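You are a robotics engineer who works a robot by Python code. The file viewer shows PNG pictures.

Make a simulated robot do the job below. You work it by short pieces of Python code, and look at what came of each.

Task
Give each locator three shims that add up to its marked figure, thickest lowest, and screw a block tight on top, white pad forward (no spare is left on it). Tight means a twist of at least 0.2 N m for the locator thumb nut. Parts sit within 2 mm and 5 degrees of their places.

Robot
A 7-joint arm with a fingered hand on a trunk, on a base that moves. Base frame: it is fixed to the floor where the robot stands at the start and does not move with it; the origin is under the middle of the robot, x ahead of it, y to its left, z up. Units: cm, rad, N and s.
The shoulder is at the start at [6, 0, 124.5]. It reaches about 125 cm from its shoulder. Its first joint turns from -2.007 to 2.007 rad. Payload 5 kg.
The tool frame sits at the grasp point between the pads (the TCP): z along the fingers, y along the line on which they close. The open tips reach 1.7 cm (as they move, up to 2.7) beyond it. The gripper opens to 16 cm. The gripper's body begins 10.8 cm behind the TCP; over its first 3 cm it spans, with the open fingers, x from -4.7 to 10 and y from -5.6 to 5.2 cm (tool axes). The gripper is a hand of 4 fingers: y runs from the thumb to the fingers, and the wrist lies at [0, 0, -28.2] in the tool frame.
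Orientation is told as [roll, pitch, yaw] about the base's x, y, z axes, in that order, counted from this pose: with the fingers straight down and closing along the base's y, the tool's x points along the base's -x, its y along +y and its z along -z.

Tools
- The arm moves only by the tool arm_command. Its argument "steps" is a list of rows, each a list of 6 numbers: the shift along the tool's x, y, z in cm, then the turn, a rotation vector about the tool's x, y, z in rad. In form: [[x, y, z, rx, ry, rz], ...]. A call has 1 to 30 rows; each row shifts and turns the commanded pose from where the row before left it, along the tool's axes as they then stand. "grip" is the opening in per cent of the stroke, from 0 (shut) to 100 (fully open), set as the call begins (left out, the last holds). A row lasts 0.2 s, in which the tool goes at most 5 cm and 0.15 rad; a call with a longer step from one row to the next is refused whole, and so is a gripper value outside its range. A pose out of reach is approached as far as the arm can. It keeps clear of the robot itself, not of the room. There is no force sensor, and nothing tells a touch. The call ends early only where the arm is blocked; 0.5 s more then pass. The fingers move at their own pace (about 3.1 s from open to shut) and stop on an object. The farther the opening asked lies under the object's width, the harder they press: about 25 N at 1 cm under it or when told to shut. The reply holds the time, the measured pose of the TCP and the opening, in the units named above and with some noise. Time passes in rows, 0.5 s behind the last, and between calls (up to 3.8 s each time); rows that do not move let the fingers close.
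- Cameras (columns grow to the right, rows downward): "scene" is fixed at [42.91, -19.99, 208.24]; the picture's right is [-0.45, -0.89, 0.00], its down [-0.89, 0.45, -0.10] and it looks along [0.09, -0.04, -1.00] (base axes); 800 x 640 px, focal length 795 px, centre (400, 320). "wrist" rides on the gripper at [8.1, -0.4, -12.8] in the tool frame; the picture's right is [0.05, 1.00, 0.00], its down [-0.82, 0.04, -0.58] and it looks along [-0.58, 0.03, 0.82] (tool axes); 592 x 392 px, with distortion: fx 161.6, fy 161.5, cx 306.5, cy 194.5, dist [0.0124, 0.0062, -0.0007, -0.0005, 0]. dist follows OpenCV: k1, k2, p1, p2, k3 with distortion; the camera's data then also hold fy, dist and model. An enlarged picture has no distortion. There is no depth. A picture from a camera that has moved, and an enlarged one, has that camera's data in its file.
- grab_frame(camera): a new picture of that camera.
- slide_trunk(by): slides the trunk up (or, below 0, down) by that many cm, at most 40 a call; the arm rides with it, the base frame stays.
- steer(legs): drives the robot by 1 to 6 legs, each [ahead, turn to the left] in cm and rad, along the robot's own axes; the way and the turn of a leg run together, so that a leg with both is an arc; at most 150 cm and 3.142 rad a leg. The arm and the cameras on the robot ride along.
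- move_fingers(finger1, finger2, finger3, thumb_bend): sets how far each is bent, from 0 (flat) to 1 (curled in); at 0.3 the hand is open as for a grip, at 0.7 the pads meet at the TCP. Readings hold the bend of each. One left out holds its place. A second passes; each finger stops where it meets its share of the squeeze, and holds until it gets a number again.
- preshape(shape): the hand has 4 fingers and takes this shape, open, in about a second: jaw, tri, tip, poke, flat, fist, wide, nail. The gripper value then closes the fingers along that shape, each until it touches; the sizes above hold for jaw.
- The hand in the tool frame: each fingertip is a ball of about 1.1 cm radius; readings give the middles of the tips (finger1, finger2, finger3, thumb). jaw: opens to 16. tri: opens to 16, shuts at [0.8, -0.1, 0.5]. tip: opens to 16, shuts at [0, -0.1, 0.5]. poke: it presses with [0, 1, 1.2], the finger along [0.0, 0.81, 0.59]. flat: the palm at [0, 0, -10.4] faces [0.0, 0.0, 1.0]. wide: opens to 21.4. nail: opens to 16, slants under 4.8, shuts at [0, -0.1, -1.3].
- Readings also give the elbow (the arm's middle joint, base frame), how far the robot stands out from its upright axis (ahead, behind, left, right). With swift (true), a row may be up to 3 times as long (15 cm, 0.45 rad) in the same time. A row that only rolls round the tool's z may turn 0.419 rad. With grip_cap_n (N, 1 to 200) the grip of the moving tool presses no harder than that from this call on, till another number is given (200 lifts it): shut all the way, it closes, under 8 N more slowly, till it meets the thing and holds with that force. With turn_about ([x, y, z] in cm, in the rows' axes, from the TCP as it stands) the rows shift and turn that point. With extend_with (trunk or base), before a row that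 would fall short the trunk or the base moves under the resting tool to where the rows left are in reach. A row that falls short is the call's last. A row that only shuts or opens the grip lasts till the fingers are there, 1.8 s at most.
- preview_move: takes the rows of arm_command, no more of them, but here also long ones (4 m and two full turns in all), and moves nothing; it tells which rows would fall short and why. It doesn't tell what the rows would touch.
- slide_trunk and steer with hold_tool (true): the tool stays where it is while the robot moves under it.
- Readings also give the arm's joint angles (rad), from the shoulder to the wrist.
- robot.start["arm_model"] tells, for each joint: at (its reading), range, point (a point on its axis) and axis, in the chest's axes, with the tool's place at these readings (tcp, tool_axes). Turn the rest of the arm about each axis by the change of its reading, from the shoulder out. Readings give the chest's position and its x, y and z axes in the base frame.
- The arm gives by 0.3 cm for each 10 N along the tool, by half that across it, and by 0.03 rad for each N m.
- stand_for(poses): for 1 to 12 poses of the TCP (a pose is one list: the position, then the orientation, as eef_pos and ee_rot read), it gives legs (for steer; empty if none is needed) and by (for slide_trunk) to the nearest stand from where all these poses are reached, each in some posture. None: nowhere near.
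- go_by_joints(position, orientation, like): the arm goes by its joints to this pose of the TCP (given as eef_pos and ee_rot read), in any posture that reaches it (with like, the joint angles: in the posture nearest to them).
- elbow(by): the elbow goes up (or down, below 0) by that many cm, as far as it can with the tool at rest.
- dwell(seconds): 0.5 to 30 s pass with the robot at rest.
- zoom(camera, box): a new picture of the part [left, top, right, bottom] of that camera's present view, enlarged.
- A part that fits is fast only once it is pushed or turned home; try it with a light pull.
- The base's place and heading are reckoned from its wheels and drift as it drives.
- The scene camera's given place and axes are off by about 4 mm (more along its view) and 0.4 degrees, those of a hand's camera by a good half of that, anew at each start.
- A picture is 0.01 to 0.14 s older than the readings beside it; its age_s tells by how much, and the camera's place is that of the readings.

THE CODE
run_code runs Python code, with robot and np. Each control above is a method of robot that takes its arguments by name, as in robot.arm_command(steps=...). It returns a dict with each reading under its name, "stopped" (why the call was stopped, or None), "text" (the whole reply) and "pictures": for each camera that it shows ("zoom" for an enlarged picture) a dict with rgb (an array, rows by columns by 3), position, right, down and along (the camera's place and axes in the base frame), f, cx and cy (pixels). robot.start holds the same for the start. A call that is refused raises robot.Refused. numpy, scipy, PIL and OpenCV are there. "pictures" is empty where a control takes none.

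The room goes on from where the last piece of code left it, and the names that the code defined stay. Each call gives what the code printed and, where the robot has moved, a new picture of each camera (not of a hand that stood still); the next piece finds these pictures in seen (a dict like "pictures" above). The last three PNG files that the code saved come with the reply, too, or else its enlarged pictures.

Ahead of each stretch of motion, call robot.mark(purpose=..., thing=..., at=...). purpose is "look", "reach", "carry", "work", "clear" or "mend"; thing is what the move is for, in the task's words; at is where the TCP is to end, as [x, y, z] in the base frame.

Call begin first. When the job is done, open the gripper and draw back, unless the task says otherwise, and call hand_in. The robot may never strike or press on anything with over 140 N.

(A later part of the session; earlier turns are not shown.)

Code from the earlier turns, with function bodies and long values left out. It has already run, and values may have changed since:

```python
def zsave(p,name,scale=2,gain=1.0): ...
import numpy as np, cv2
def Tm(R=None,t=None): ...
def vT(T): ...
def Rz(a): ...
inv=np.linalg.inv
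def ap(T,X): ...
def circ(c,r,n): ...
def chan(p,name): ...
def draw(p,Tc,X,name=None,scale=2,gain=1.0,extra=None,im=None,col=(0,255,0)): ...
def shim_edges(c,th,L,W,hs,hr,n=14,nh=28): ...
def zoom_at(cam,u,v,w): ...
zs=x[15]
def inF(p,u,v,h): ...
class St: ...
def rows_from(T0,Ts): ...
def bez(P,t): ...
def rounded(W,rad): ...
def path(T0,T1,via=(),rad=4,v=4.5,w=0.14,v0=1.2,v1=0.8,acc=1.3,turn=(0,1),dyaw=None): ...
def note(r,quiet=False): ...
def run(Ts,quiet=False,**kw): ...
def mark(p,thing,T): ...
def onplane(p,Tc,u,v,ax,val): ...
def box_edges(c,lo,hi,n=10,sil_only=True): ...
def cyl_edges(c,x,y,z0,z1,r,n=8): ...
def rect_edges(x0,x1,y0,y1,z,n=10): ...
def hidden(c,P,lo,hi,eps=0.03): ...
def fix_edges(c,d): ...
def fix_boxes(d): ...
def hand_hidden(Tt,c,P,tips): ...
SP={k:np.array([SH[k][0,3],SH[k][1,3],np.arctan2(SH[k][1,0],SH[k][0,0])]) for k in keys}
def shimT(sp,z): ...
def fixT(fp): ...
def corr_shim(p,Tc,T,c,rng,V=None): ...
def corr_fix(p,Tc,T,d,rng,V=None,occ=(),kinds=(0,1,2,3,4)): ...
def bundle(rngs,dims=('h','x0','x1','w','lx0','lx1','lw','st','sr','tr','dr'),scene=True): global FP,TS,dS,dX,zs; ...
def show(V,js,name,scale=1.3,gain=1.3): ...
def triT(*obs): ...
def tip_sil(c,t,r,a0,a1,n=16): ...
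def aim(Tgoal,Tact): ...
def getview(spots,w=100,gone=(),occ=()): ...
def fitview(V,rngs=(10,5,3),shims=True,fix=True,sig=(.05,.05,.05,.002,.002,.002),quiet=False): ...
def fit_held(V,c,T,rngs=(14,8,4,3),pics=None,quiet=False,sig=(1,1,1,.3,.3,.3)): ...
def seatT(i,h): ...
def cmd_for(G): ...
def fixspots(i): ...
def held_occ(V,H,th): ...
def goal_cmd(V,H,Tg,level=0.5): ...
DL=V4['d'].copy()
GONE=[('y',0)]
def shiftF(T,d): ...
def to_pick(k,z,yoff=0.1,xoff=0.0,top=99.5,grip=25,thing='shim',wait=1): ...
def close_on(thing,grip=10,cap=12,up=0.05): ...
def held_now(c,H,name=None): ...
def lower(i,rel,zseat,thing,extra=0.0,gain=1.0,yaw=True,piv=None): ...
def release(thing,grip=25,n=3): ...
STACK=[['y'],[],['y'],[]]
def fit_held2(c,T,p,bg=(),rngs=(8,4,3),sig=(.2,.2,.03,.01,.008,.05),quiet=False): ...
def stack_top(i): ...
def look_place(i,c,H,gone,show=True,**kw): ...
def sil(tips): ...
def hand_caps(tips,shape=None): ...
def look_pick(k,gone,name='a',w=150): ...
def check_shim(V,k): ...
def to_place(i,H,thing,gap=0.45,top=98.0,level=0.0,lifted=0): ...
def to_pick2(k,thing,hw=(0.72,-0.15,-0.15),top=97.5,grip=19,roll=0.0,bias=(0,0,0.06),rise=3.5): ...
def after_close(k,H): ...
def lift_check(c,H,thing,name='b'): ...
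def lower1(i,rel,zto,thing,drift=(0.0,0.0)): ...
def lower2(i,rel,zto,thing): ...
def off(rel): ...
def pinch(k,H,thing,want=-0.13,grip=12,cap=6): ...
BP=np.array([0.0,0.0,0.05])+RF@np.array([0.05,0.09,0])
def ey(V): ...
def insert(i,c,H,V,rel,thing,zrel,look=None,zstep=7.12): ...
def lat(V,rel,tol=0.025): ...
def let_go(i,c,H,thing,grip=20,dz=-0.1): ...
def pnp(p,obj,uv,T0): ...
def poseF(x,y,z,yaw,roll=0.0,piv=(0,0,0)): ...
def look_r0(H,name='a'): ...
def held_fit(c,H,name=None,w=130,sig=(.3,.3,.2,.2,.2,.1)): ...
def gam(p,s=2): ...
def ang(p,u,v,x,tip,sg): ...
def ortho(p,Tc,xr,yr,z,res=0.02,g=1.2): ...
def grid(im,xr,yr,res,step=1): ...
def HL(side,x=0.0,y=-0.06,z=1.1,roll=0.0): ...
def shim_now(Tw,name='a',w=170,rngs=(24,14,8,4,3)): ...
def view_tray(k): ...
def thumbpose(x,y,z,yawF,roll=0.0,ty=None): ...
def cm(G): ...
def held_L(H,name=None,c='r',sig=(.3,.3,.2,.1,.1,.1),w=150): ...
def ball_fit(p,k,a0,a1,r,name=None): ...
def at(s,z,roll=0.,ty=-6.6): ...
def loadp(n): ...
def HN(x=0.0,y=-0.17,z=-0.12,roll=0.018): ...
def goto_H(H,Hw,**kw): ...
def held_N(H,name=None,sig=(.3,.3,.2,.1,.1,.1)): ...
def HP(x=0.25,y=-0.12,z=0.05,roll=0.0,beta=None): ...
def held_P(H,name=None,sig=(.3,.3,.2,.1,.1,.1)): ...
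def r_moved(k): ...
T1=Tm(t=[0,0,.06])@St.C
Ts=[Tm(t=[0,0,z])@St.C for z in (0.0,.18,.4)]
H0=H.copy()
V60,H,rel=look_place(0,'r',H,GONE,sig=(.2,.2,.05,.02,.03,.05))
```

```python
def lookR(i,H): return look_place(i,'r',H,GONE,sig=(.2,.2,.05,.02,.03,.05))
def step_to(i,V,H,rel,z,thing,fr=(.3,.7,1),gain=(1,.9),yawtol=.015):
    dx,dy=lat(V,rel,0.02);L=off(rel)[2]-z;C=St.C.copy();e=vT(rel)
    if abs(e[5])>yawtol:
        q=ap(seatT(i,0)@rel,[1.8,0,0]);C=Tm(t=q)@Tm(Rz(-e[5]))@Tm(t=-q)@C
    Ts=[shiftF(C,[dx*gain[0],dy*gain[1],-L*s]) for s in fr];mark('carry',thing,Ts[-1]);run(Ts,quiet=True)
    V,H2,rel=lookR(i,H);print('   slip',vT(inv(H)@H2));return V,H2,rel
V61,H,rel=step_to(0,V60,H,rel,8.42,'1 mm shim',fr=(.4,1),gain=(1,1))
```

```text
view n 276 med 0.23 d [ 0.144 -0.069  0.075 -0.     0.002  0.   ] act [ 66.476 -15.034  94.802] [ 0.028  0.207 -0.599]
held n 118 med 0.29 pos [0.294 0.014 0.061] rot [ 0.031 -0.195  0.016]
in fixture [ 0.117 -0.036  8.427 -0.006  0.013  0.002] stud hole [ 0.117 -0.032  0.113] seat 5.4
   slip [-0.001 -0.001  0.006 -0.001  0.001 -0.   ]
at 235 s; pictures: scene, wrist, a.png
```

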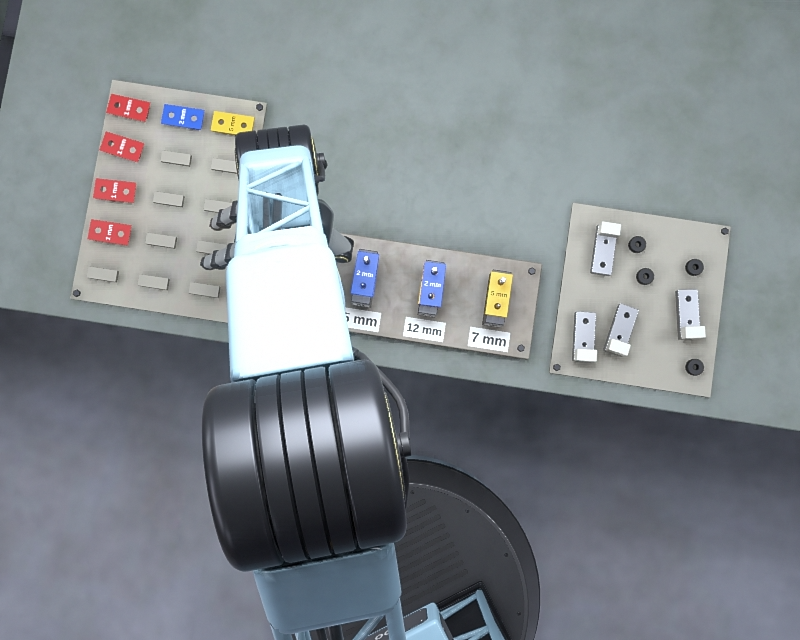

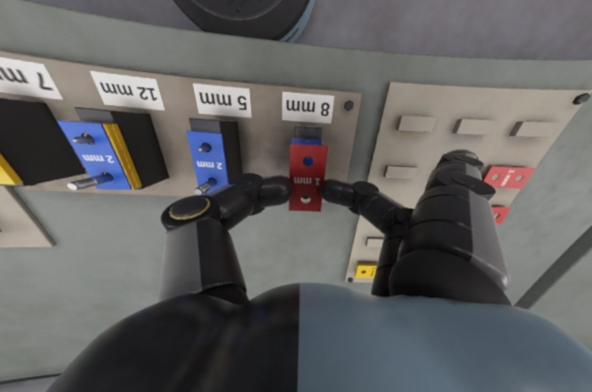

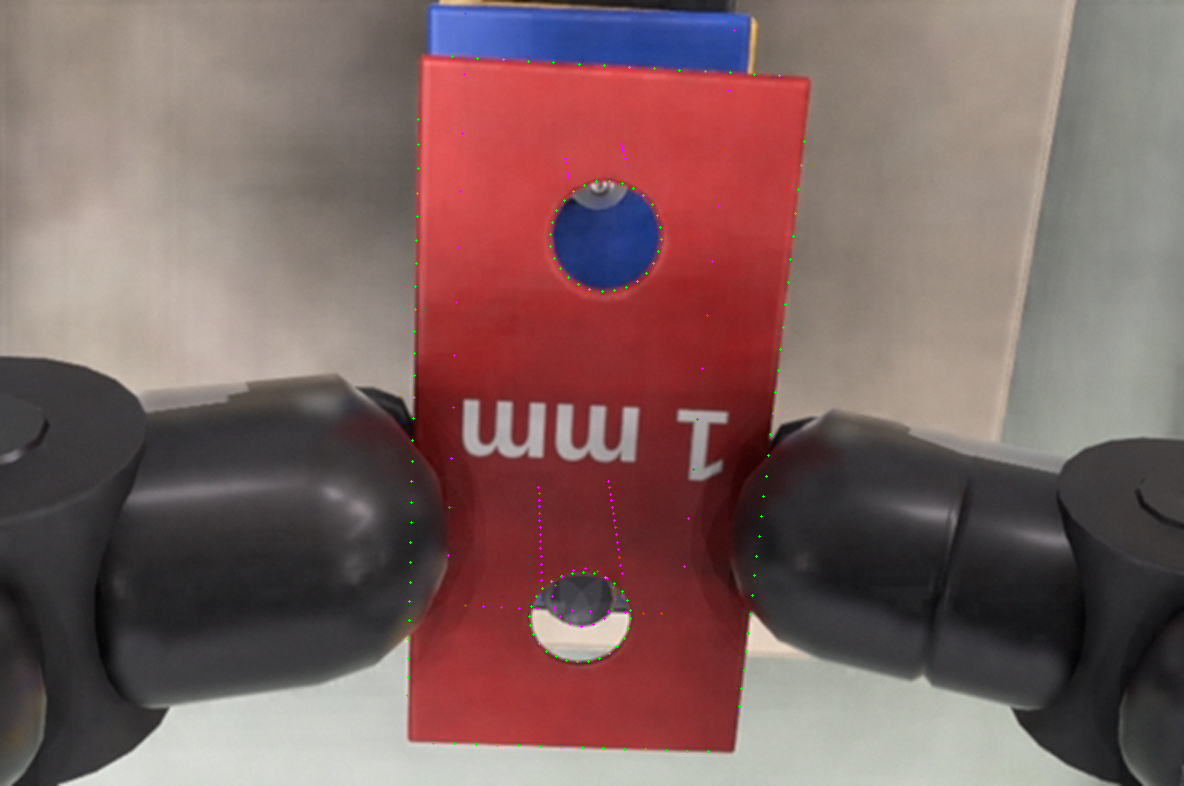

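```python
V62,H,rel=step_to(0,V61,H,rel,8.30,'1 mm shim',fr=(1,),gain=(.75,.9))
```

```text
view n 270 med 0.27 d [ 0.044  0.067 -0.009 -0.001  0.003  0.001] act [ 66.372 -14.969  94.685] [ 0.027  0.206 -0.599]
held n 117 med 0.38 pos [0.294 0.014 0.057] rot [ 0.034 -0.194  0.016]
in fixture [-0.005 -0.043  8.313 -0.009  0.013  0.002] stud hole [-0.005 -0.039 -0.   ] seat 5.4
   slip [ 0.     0.001  0.004 -0.003  0.001  0.   ]
at 235 s; pictures: scene, wrist, a.png
```

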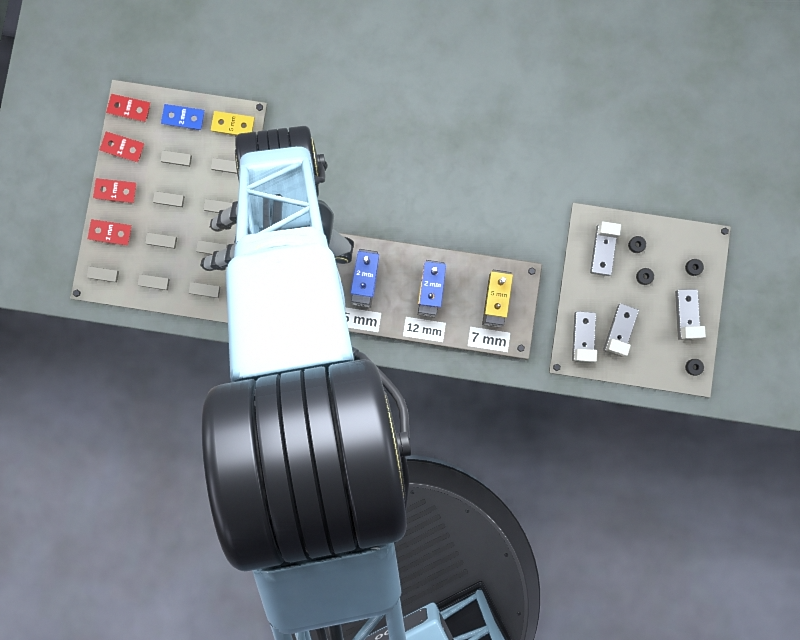

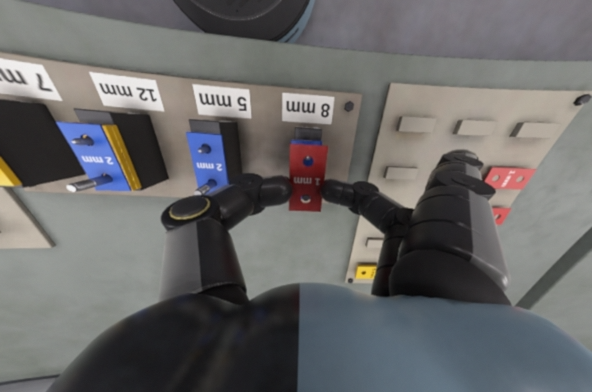

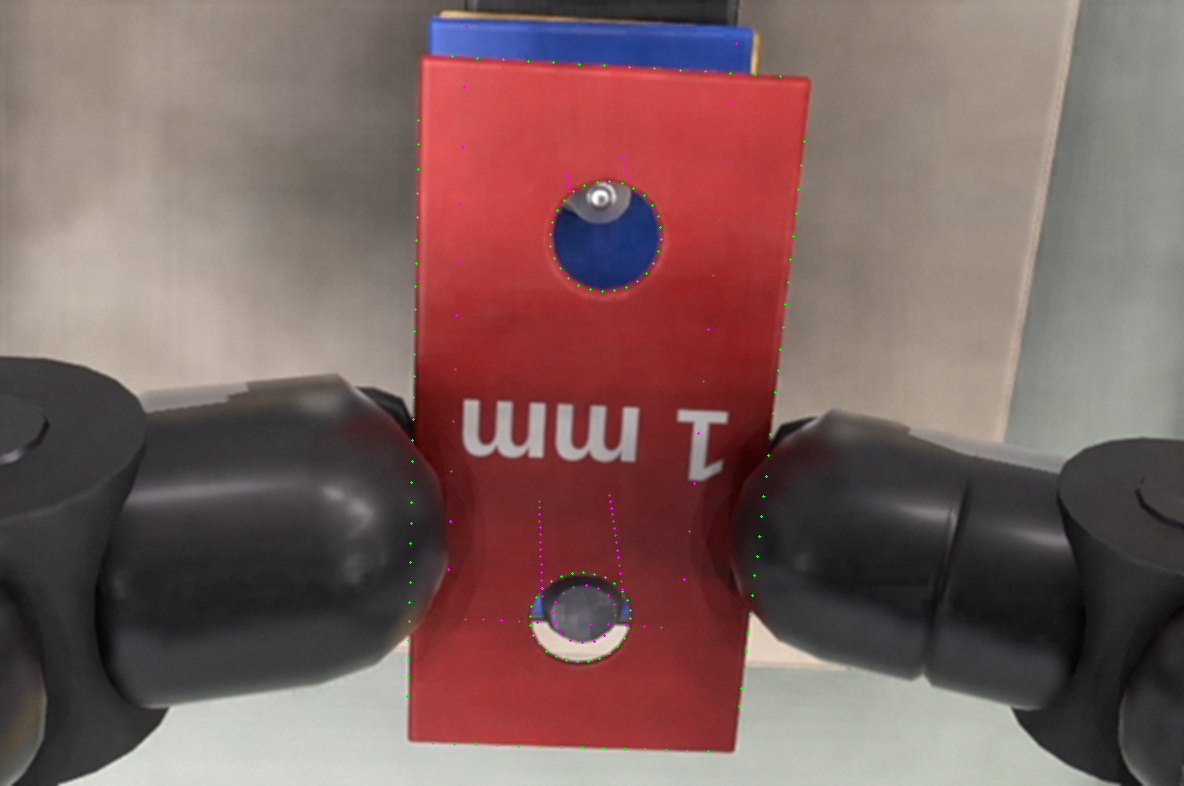

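```python
V63,H,rel=step_to(0,V62,H,rel,7.12,'1 mm shim',fr=(.15,.4,.7,.92,1),gain=(0,0))
```

```text
view n 268 med 0.24 d [ 0.035  0.031  0.137 -0.001  0.002 -0.001] act [ 66.346 -14.904  93.505] [ 0.027  0.208 -0.6  ]
held n 110 med 0.28 pos [0.285 0.011 0.057] rot [ 0.042 -0.243  0.017]
in fixture [-0.055 -0.008  7.132 -0.017 -0.036  0.001] stud hole [-0.056 -0.006 -1.094] seat 5.4
   slip [ 0.009 -0.003 -0.002 -0.007 -0.05  -0.001]
at 237 s; pictures: scene, wrist, a.png
```

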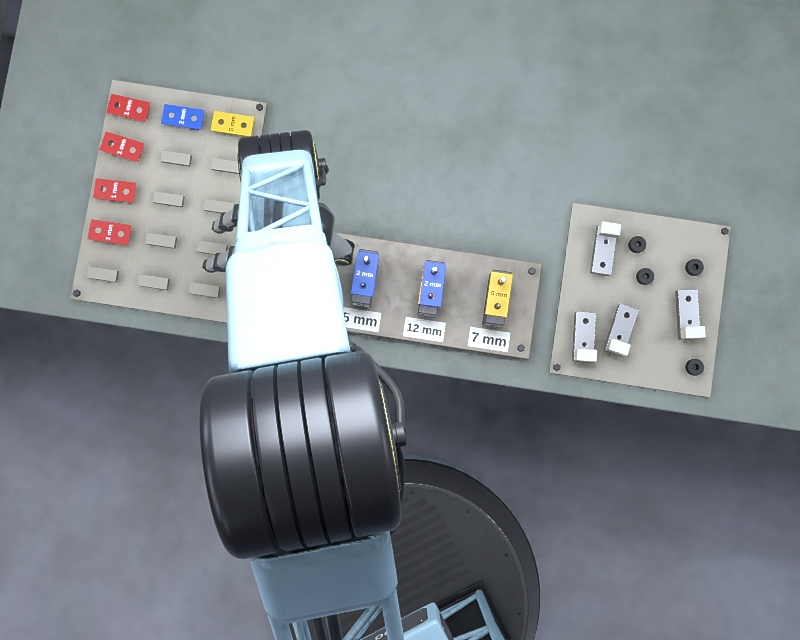

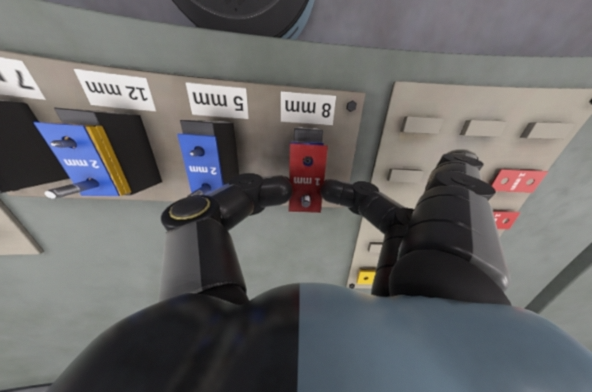

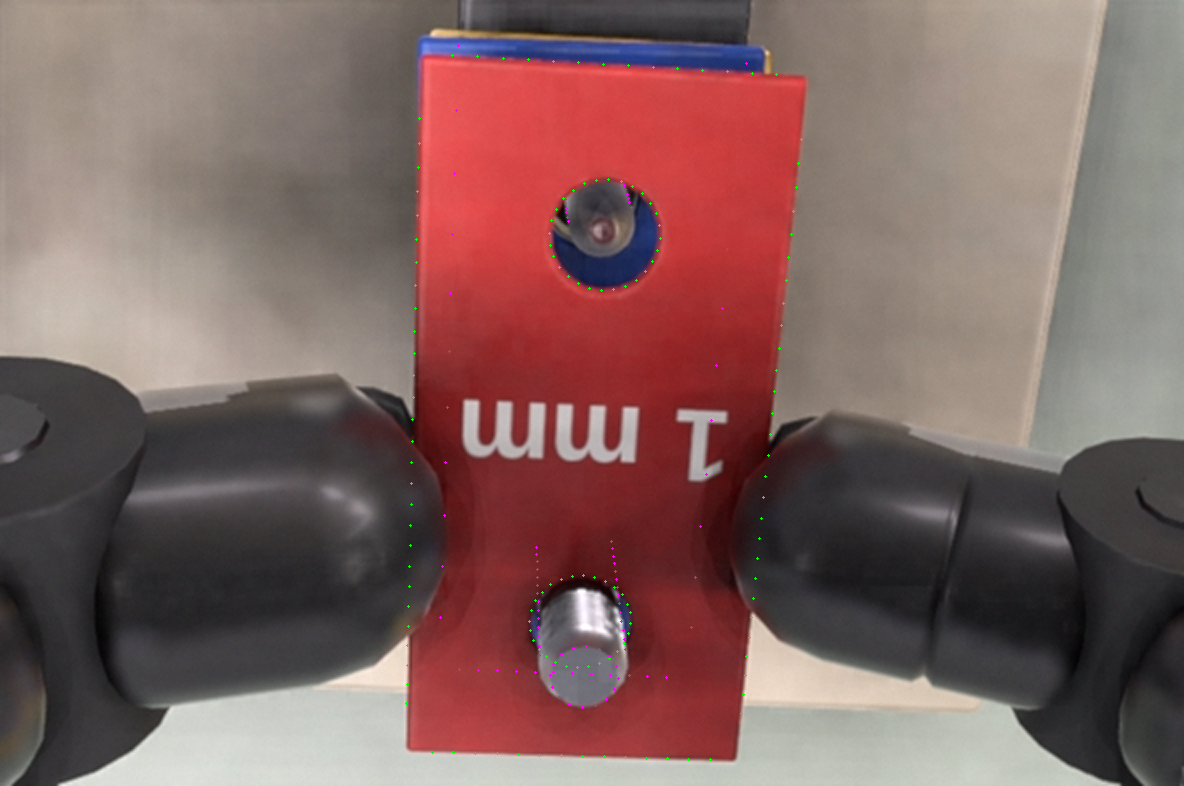

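```python
V64,H,rel=step_to(0,V63,H,rel,6.6,'1 mm shim',fr=(.1,.45,.8,1),gain=(.9,0))
```

```text
view n 278 med 0.28 d [0.086 0.    0.133 0.001 0.004 0.001] act [ 66.465 -14.979  92.884] [ 0.026  0.207 -0.599]
held n 114 med 0.33 pos [0.265 0.009 0.121] rot [ 0.061 -0.389  0.02 ]
in fixture [ 0.093 -0.001  6.445 -0.035 -0.183 -0.001] stud hole [ 0.063  0.004 -1.518] seat 5.4
   slip [ 0.005  0.001 -0.066 -0.019 -0.146 -0.003]
at 238 s; pictures: scene, wrist, a.png
```

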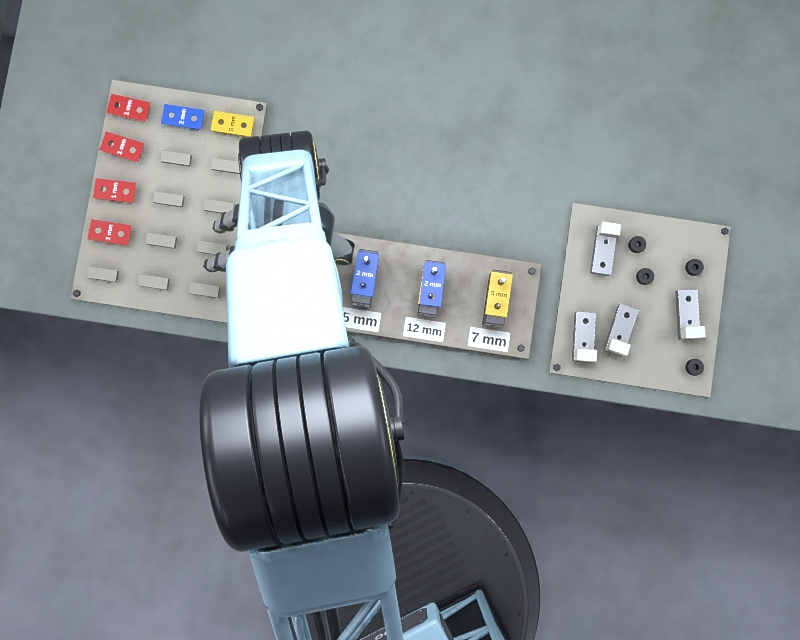

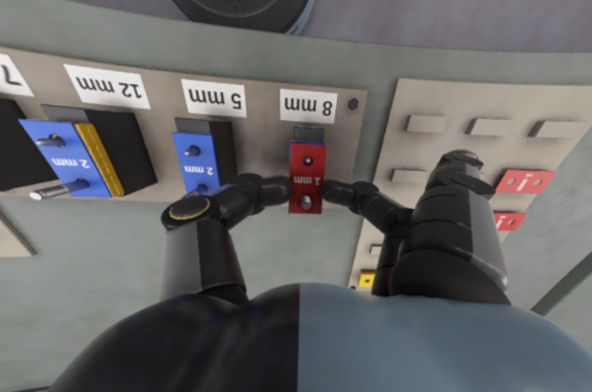

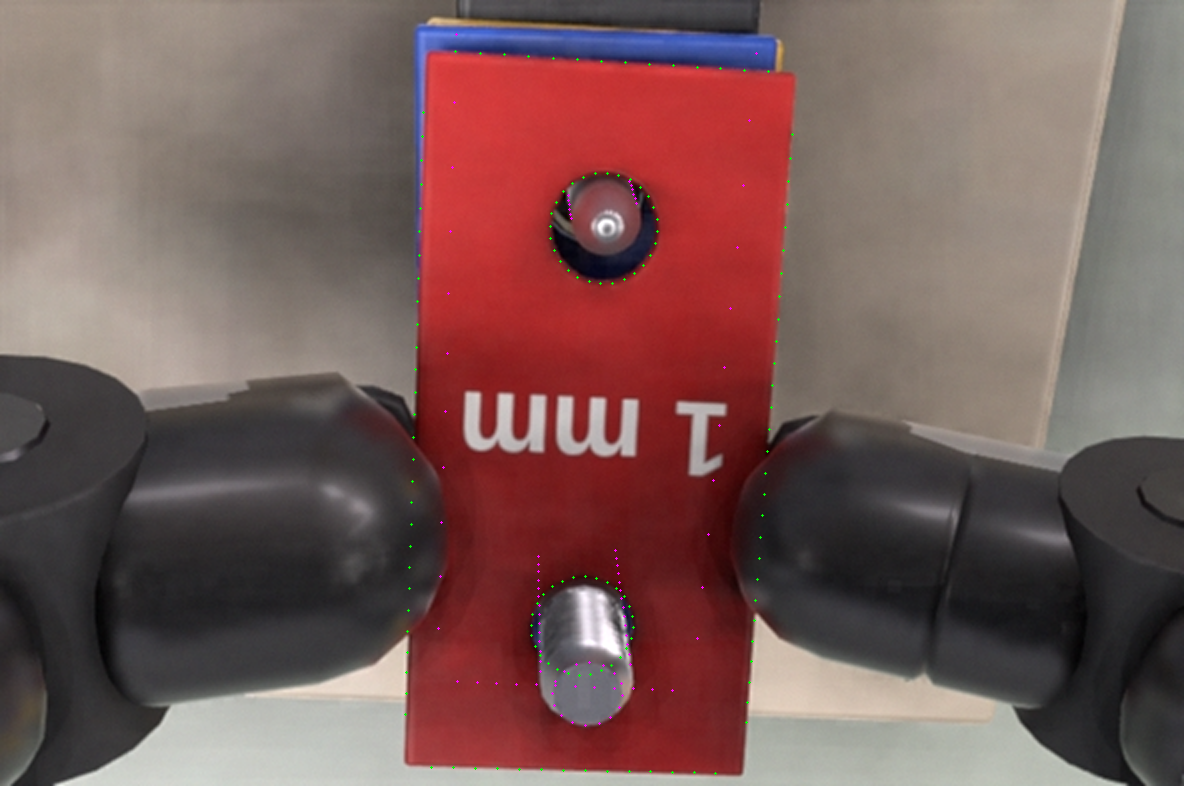

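```python
Ts=[shiftF(St.C,[-0.06,0,z]) for z in (0.0,-.12,-.3,-.42)]
mark('carry','1 mm shim',Ts[-1]);run(Ts,quiet=True)
H0=H.copy();V65,H,rel=look_place(0,'r',H,GONE,sig=(.2,.2,.1,.05,.1,.05));print(vT(inv(H0)@H))
```

```text
view n 259 med 0.25 d [ 0.031  0.149  0.01  -0.001  0.002  0.001] act [ 66.318 -14.907  92.518] [ 0.026  0.207 -0.599]
held n 102 med 0.23 pos [0.185 0.01  0.133] rot [ 0.077 -0.383  0.022]
in fixture [ 0.006 -0.025  6.05  -0.052 -0.177 -0.002] stud hole [-0.022 -0.019 -1.924] seat 5.4
[ 0.069  0.004 -0.042 -0.016  0.006  0.001]
at 239 s; pictures: scene, wrist, a.png
```

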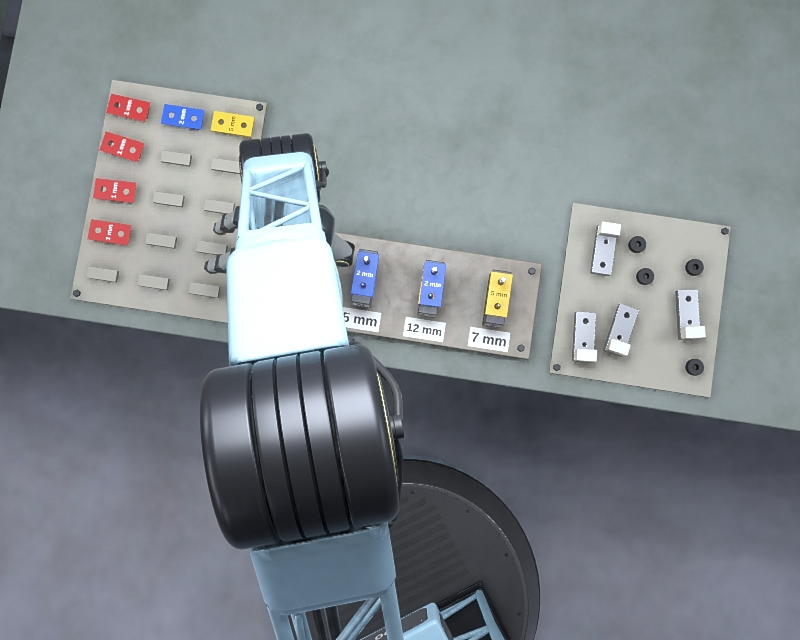

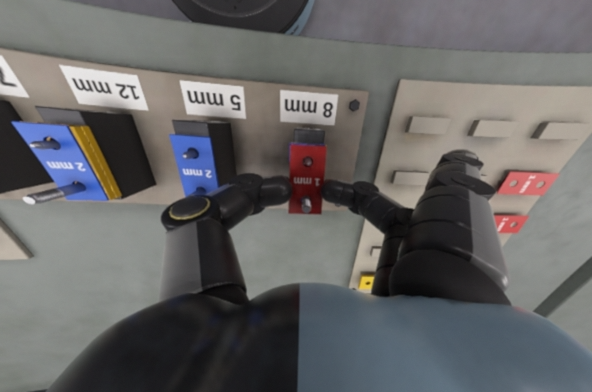

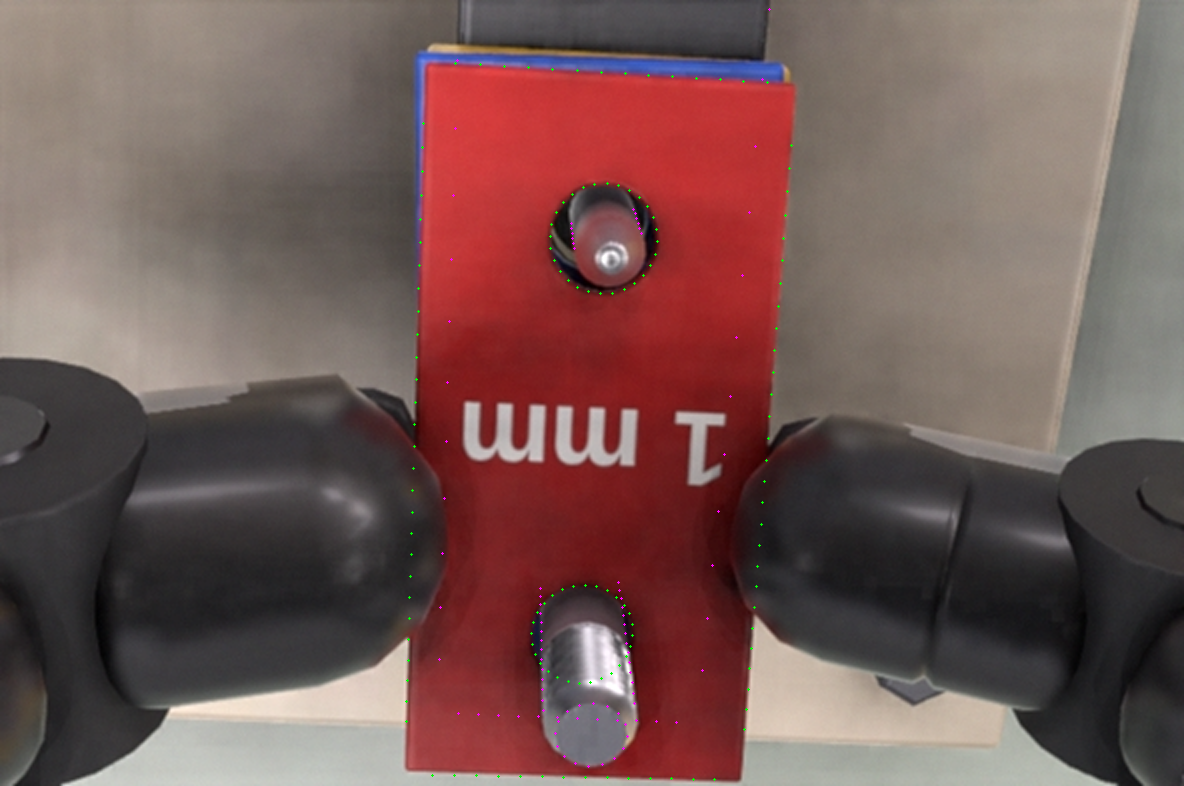

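```python
Ts=[shiftF(St.C,[0,0,z]) for z in (-.2,-.36)]
mark('carry','1 mm shim',Ts[-1]);run(Ts,quiet=True)
def let_goR(i,thing='1 mm shim',grip=18.5):
    mark('clear',thing,Tm(t=[0,0,5])@St.C);run([St.C,St.C],grip=grip,grip_cap_n=12)
    V=getview(fixspots(i)[1:],gone=GONE);V['d']=DL.copy();fitview(V,sig=(.2,.2,.2,.003,.003,.003),rngs=(14,7,4,3))
    p=zoom_at('wrist',306,175,116);Hs=inv(V['A'])@seatT(i,stack_top(i));H2=fit_held2('r',Hs,p,rngs=(14,8,4,3),sig=(.2,.2,.2,.05,.05,.05))
    rel=inv(seatT(i,0))@V['A']@H2;print('left at',vT(rel),'seat',stack_top(i));zsave(p,'c',2,1.5)
    return rel
rel=let_goR(0)
```

```text
t 241.3 pos [66.29, -15.15, 92.21] [0.026, 0.204, -0.6] err [-0.115 -0.222 -0.19   0.003 -0.002  0.001] w 2.85 stopped None 
  tips [[3.01, 12.38, -1.49], [0.05, 2.54, -1.13], [-3.02, 12.39, -1.41], [0.08, -2.8, -1.4]] q [0.347, 0.801, 0.084, 1.773, 0.042, 0.757, -1.286]
view n 240 med 0.2 d [-0.027 -0.009  0.111 -0.     0.001 -0.001] act [ 66.34  -14.913  92.148] [ 0.026  0.207 -0.599]
held n 114 med 0.22 pos [ 0.155 -0.001  0.371] rot [ 0.048 -0.205 -0.006]
left at [ 0.008 -0.022  5.441 -0.021  0.002  0.026] seat 5.4
at 241 s; pictures: scene, wrist, c.png
```

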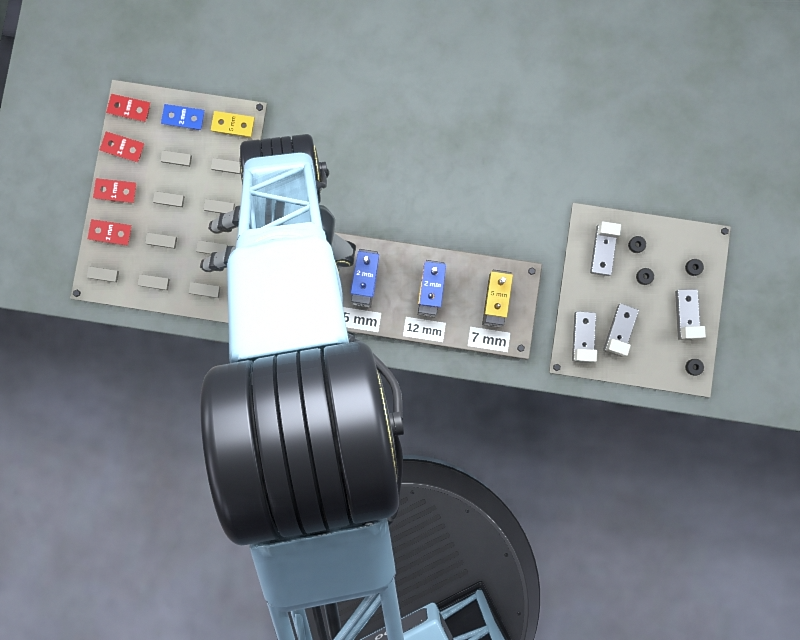

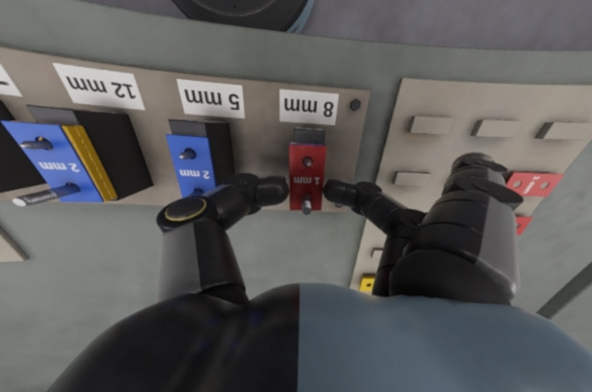

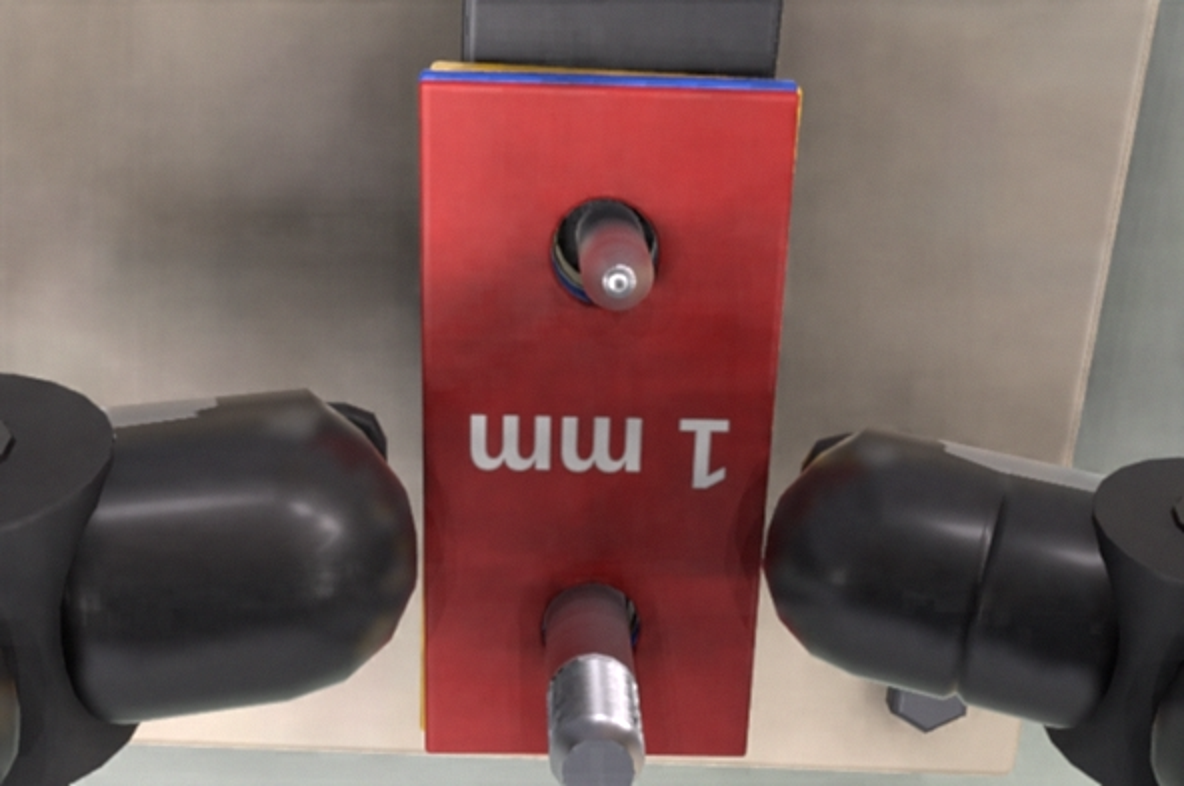

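```python
STACK[0].append('r')
def to_pickP(k,thing='1 mm shim',top=97.5,rise=3.8,bias=(0,0,0.1),x=0.2,z=0.04):
    Hw=HP(x=x,y=-0.05,z=z);G=shimT(SP[k],zs)@inv(Hw);T1=Tm(G[:3,:3],G[:3,3]-np.array(bias))
    a=St.C[:3,3];b=T1[:3,3];Lh=np.linalg.norm((a-b)[:2]);up=top-a[2];dn=top-b[2];tot=up+Lh+dn
    Ts=path(St.C,T1,via=[[a[0],a[1],top],[b[0],b[1],top]],rad=[max(up-rise,1.5),7],v0=.9,v1=.3,acc=.7,turn=((rise+.7)/tot,1-3/tot))
    mark('reach',thing,T1);print('rows',len(Ts));run(Ts)
    return held_P(inv(St.T)@shimT(SP[k],zs),'a',sig=(.3,.3,.2,.02,.02,.1))
H=to_pickP(('r',1));r_moved(('r',2))
```

```text
rows 18
t 245.2 pos [84.85, 9.46, 86.13] [0.005, 0.226, 0.948] err [ 0.122 -0.151  0.04  -0.005  0.006  0.002] w 2.86 stopped None 
  tips [[3.03, 12.45, -1.5], [0.05, 2.54, -1.13], [-2.97, 12.39, -1.43], [0.08, -2.8, -1.4]] q [-0.024, 1.154, 0.278, 1.183, -0.478, 1.042, -2.066]
  at [0.123 0.046 0.022] tilt [ 0.233  0.006 -0.973] yaw 0.006 edges [[-1.55, -0.02], [1.65, 0.0]]
('r', 2) moved [-0.05  -0.067 -0.048  0.013 -0.004  0.004]
at 245 s; pictures: scene, wrist, a.png
```

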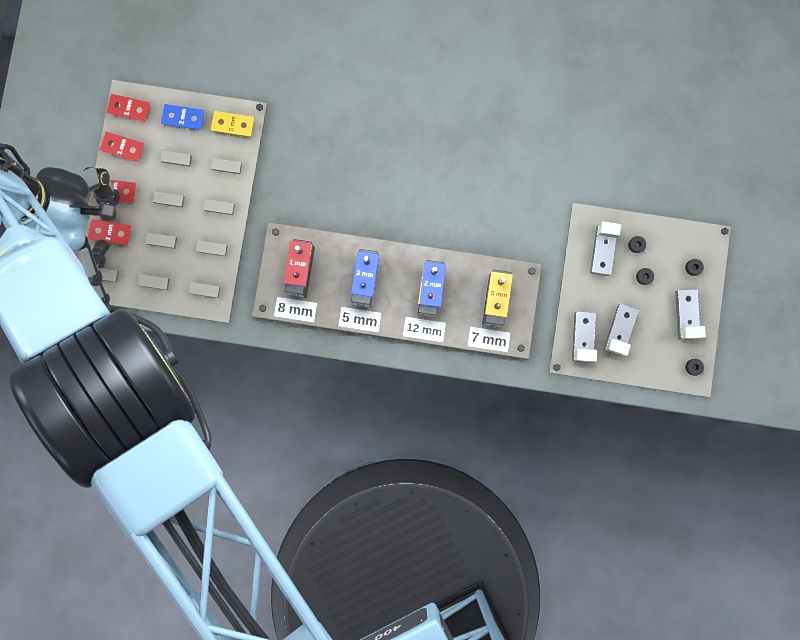

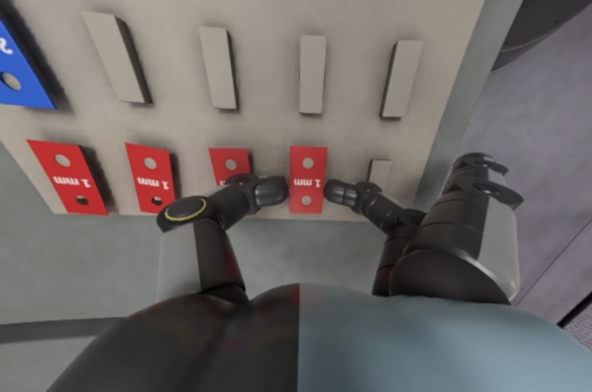

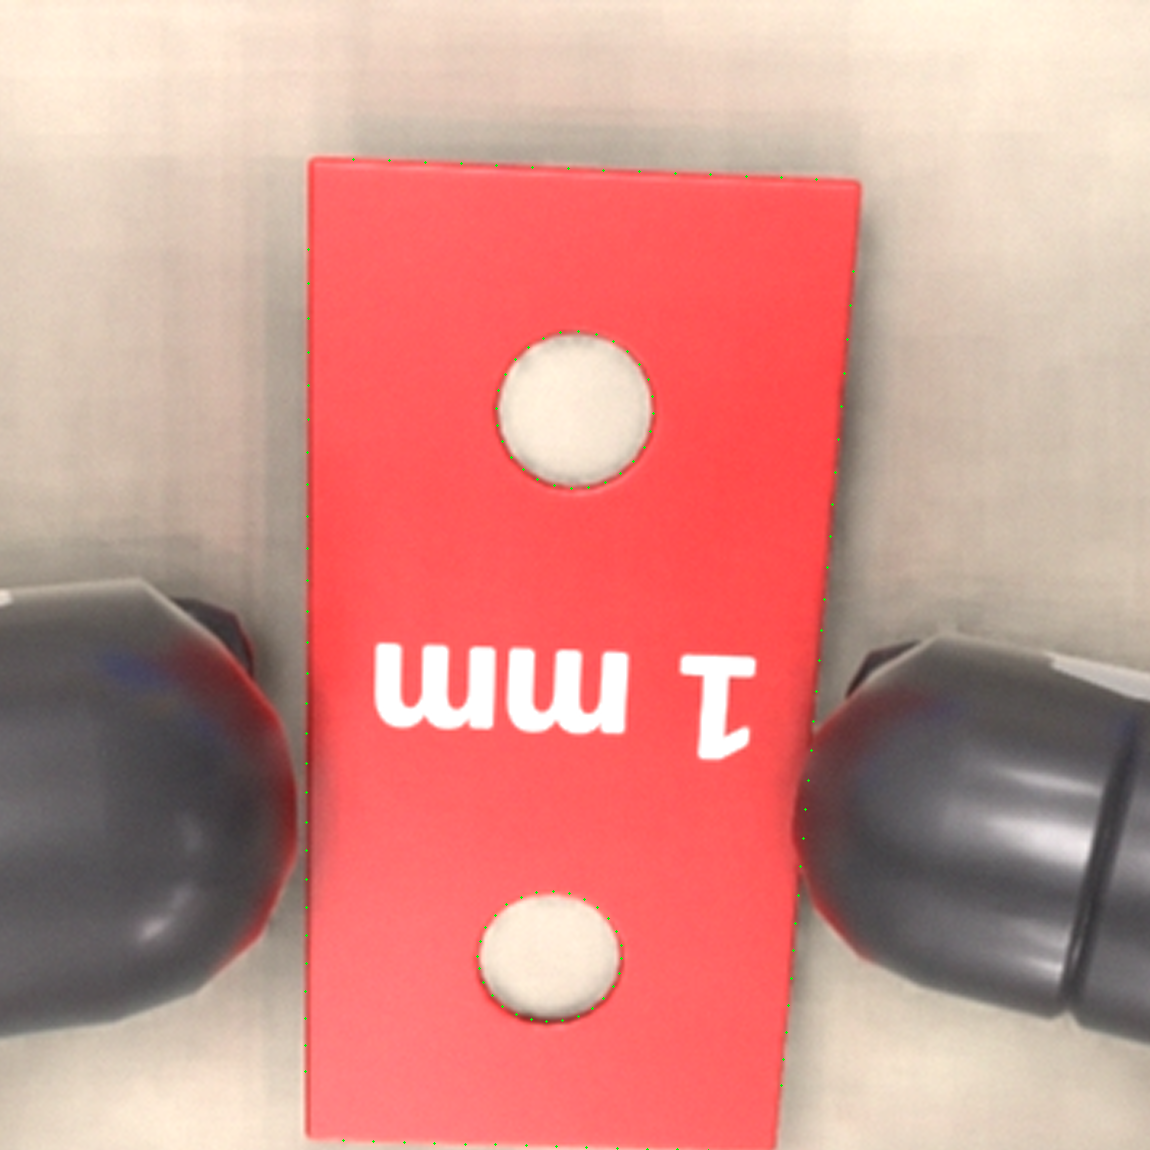

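```python
import inspect
T1=St.C@Tm(t=[0,0.06,0])
mark('reach','1 mm shim',T1)
r=run([T1]*4,grip=11.5,grip_cap_n=1.5)
H=held_P(H,'a')
```

```text
t 247.0 pos [84.74, 9.57, 86.16] [0.003, 0.224, 0.948] err [ 0.104 -0.058  0.005 -0.003  0.004  0.002] w 2.38 stopped None 
  tips [[3.01, 11.78, -0.84], [0.04, 2.19, -1.22], [-2.94, 11.85, -0.91], [-0.06, -2.52, -1.43]] q [-0.026, 1.152, 0.278, 1.185, -0.478, 1.042, -2.065]
  at [ 0.141 -0.067  0.041] tilt [ 0.231  0.002 -0.973] yaw -0.014 edges [[-1.67, 0.01], [1.53, 0.01]]
at 247 s; pictures: scene, wrist, a.png
```

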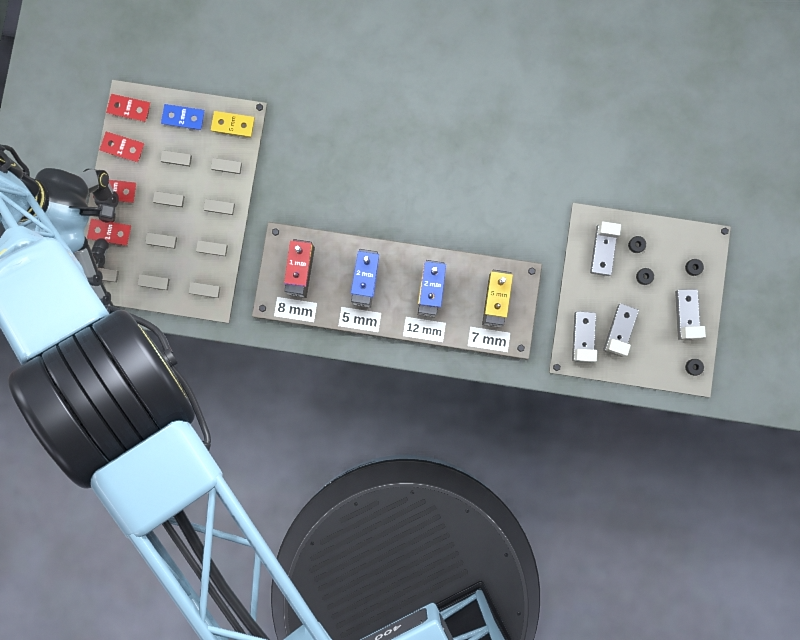

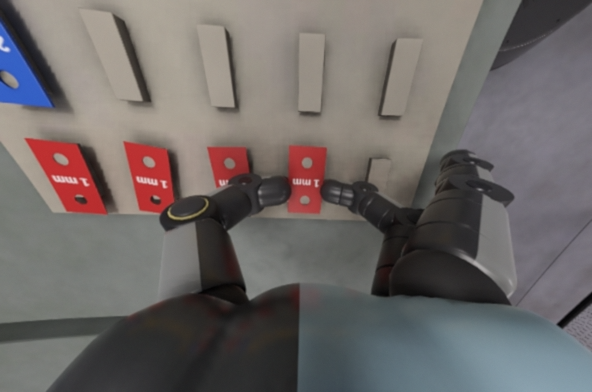

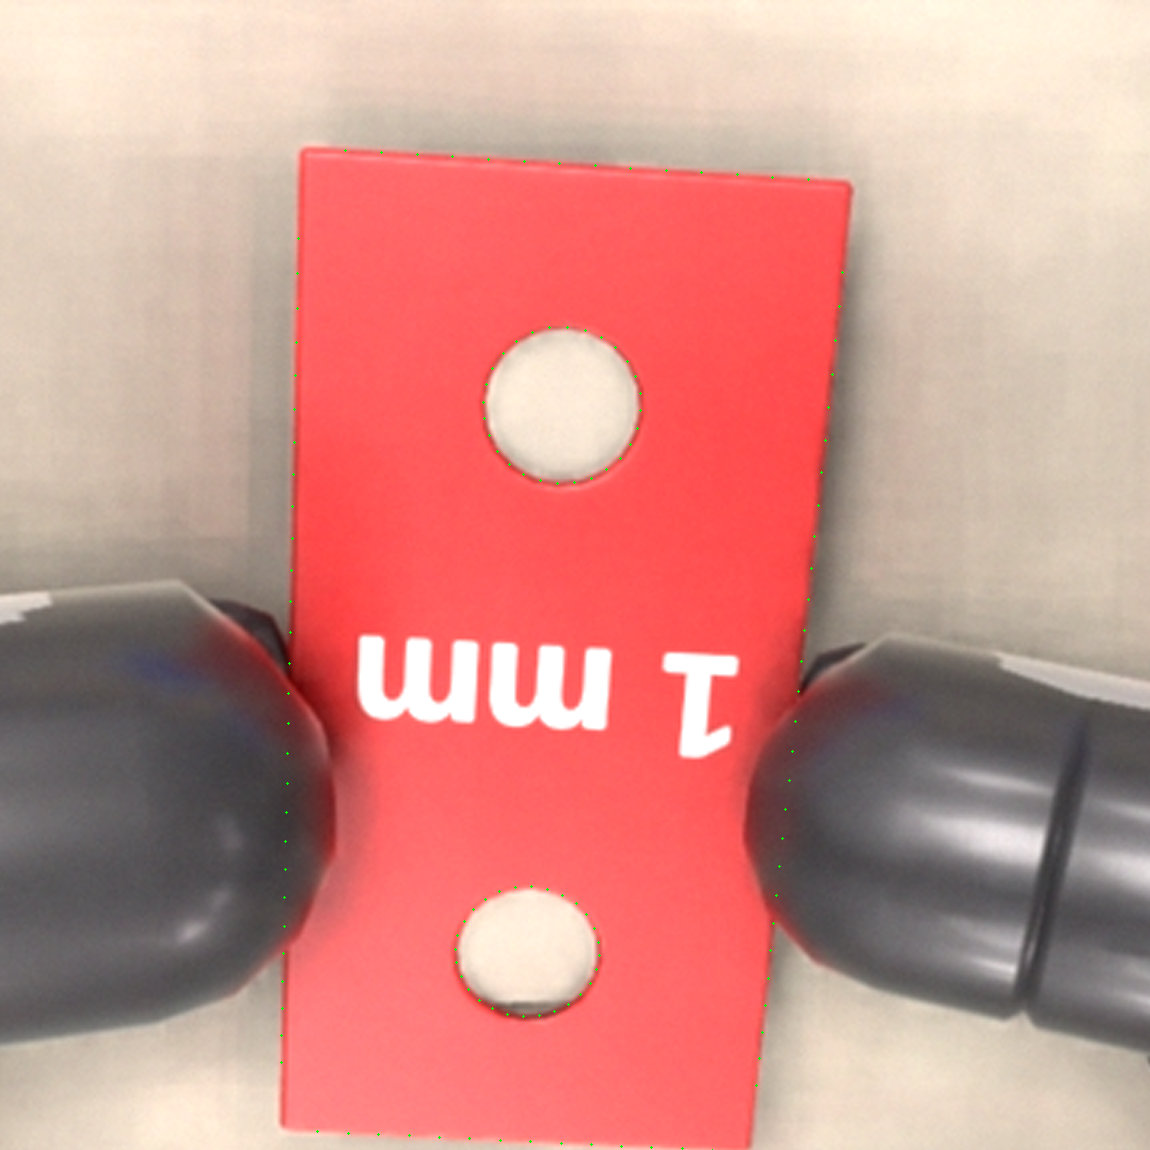

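```python
print({k:v for k,v in St.r.items() if k not in('pictures','text')})
mark('reach','1 mm shim',St.C)
r=robot.move_fingers(finger1=0,finger3=0);note(r)
print({k:v for k,v in r.items() if 'bend' in k})
H=held_P(H)
```

```text
{'stopped': None, 't': 247.0, 'eef_pos': [84.74, 9.57, 86.16], 'ee_rot': [0.003, 0.224, 0.948], 'width': 2.38, 'shape': 'nail', 'bend': [0.08, 0.7, 0.07, 0.54], 'fingertips': [[3.01, 11.78, -0.84], [0.04, 2.19, -1.22], [-2.94, 11.85, -0.91], [-0.06, -2.52, -1.43]], 'joint angles': [-0.026, 1.152, 0.278, 1.185, -0.478, 1.042, -2.065], 'elbow': [53.12, 2.51, 141.33], "joints allow a turn about the tool's z of": [5.76, -1.047], 'trunk travel left (down, up)': [-60.0, 39.0], 'robot x, y, heading': [-0.1, 0.13, -0.001], 'stands out': [95.2, 31.0, 35.0, 35.0], 'chest position': [0.19, -0.0, 124.59], 'chest axes': [[1.0, 0.0, -0.0001], [0.0, 1.0, -0.0001], [0.0001, 0.0001, 1.0]]}
t 247.9 pos [84.74, 9.57, 86.16] [0.003, 0.224, 0.948] err [ 0.104 -0.058  0.005 -0.003  0.004  0.002] w 13.45 stopped None 
  tips [[3.0, 12.11, -1.28], [0.04, 2.19, -1.22], [-3.01, 12.16, -1.28], [-0.06, -2.52, -1.43]] q [-0.026, 1.152, 0.278, 1.185, -0.478, 1.042, -2.065]
{'bend': [0.05, 0.7, 0.05, 0.54]}
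  at [ 0.141 -0.08   0.04 ] tilt [ 0.232 -0.007 -0.973] yaw -0.016 edges [[-1.68, 0.02], [1.52, -0.01]]
at 248 s; pictures: scene, wrist, 1080_zoom.png
```

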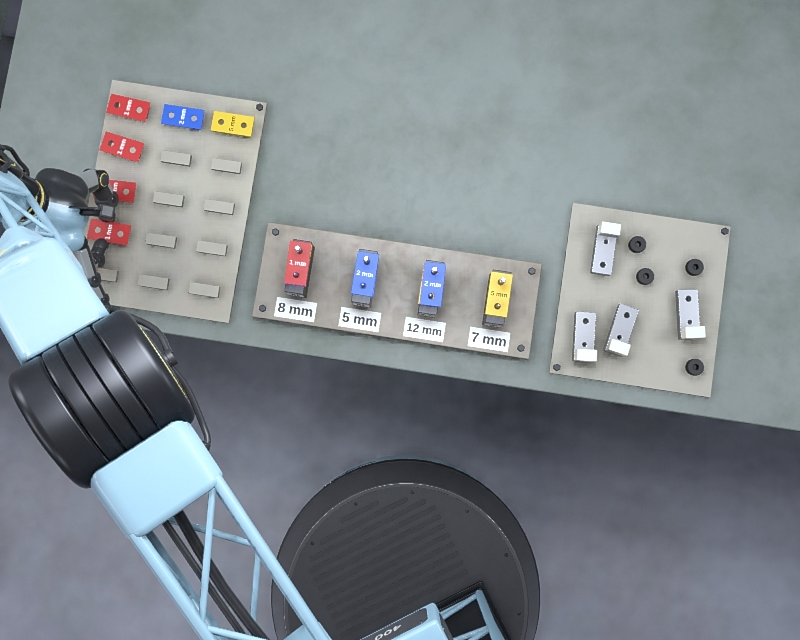

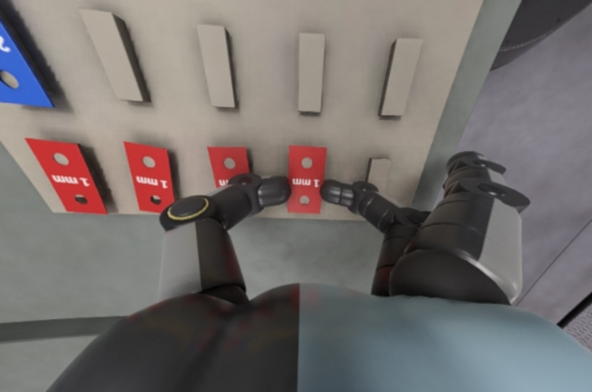

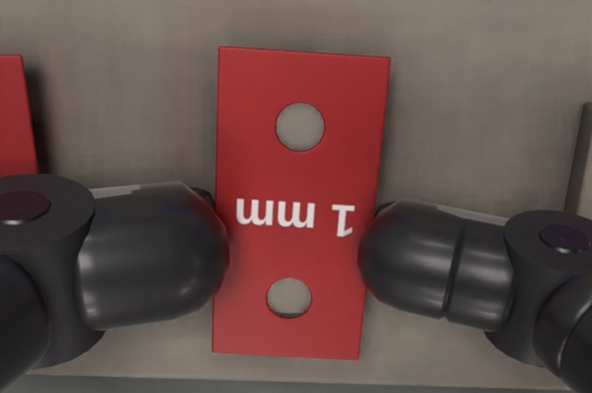

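```python
C=St.C.copy()
Ts=[Tm(t=[0,0,d])@C for d in (.18,.4)]
mark('carry','1 mm shim',Ts[-1]);run(Ts)
H=held_P(H)
```

```text
t 248.6 pos [84.81, 9.59, 86.65] [0.003, 0.224, 0.946] err [ 0.068 -0.103 -0.095 -0.004  0.004  0.004] w 13.46 stopped None 
  tips [[3.0, 12.11, -1.28], [0.04, 2.19, -1.22], [-3.01, 12.16, -1.28], [-0.06, -2.52, -1.43]] q [-0.024, 1.147, 0.278, 1.189, -0.478, 1.044, -2.065]
  at [ 0.137 -0.081  0.054] tilt [ 0.218 -0.01  -0.976] yaw -0.016 edges [[-1.68, 0.04], [1.52, 0.0]]
at 249 s; pictures: scene, wrist, 1083_zoom.png
```

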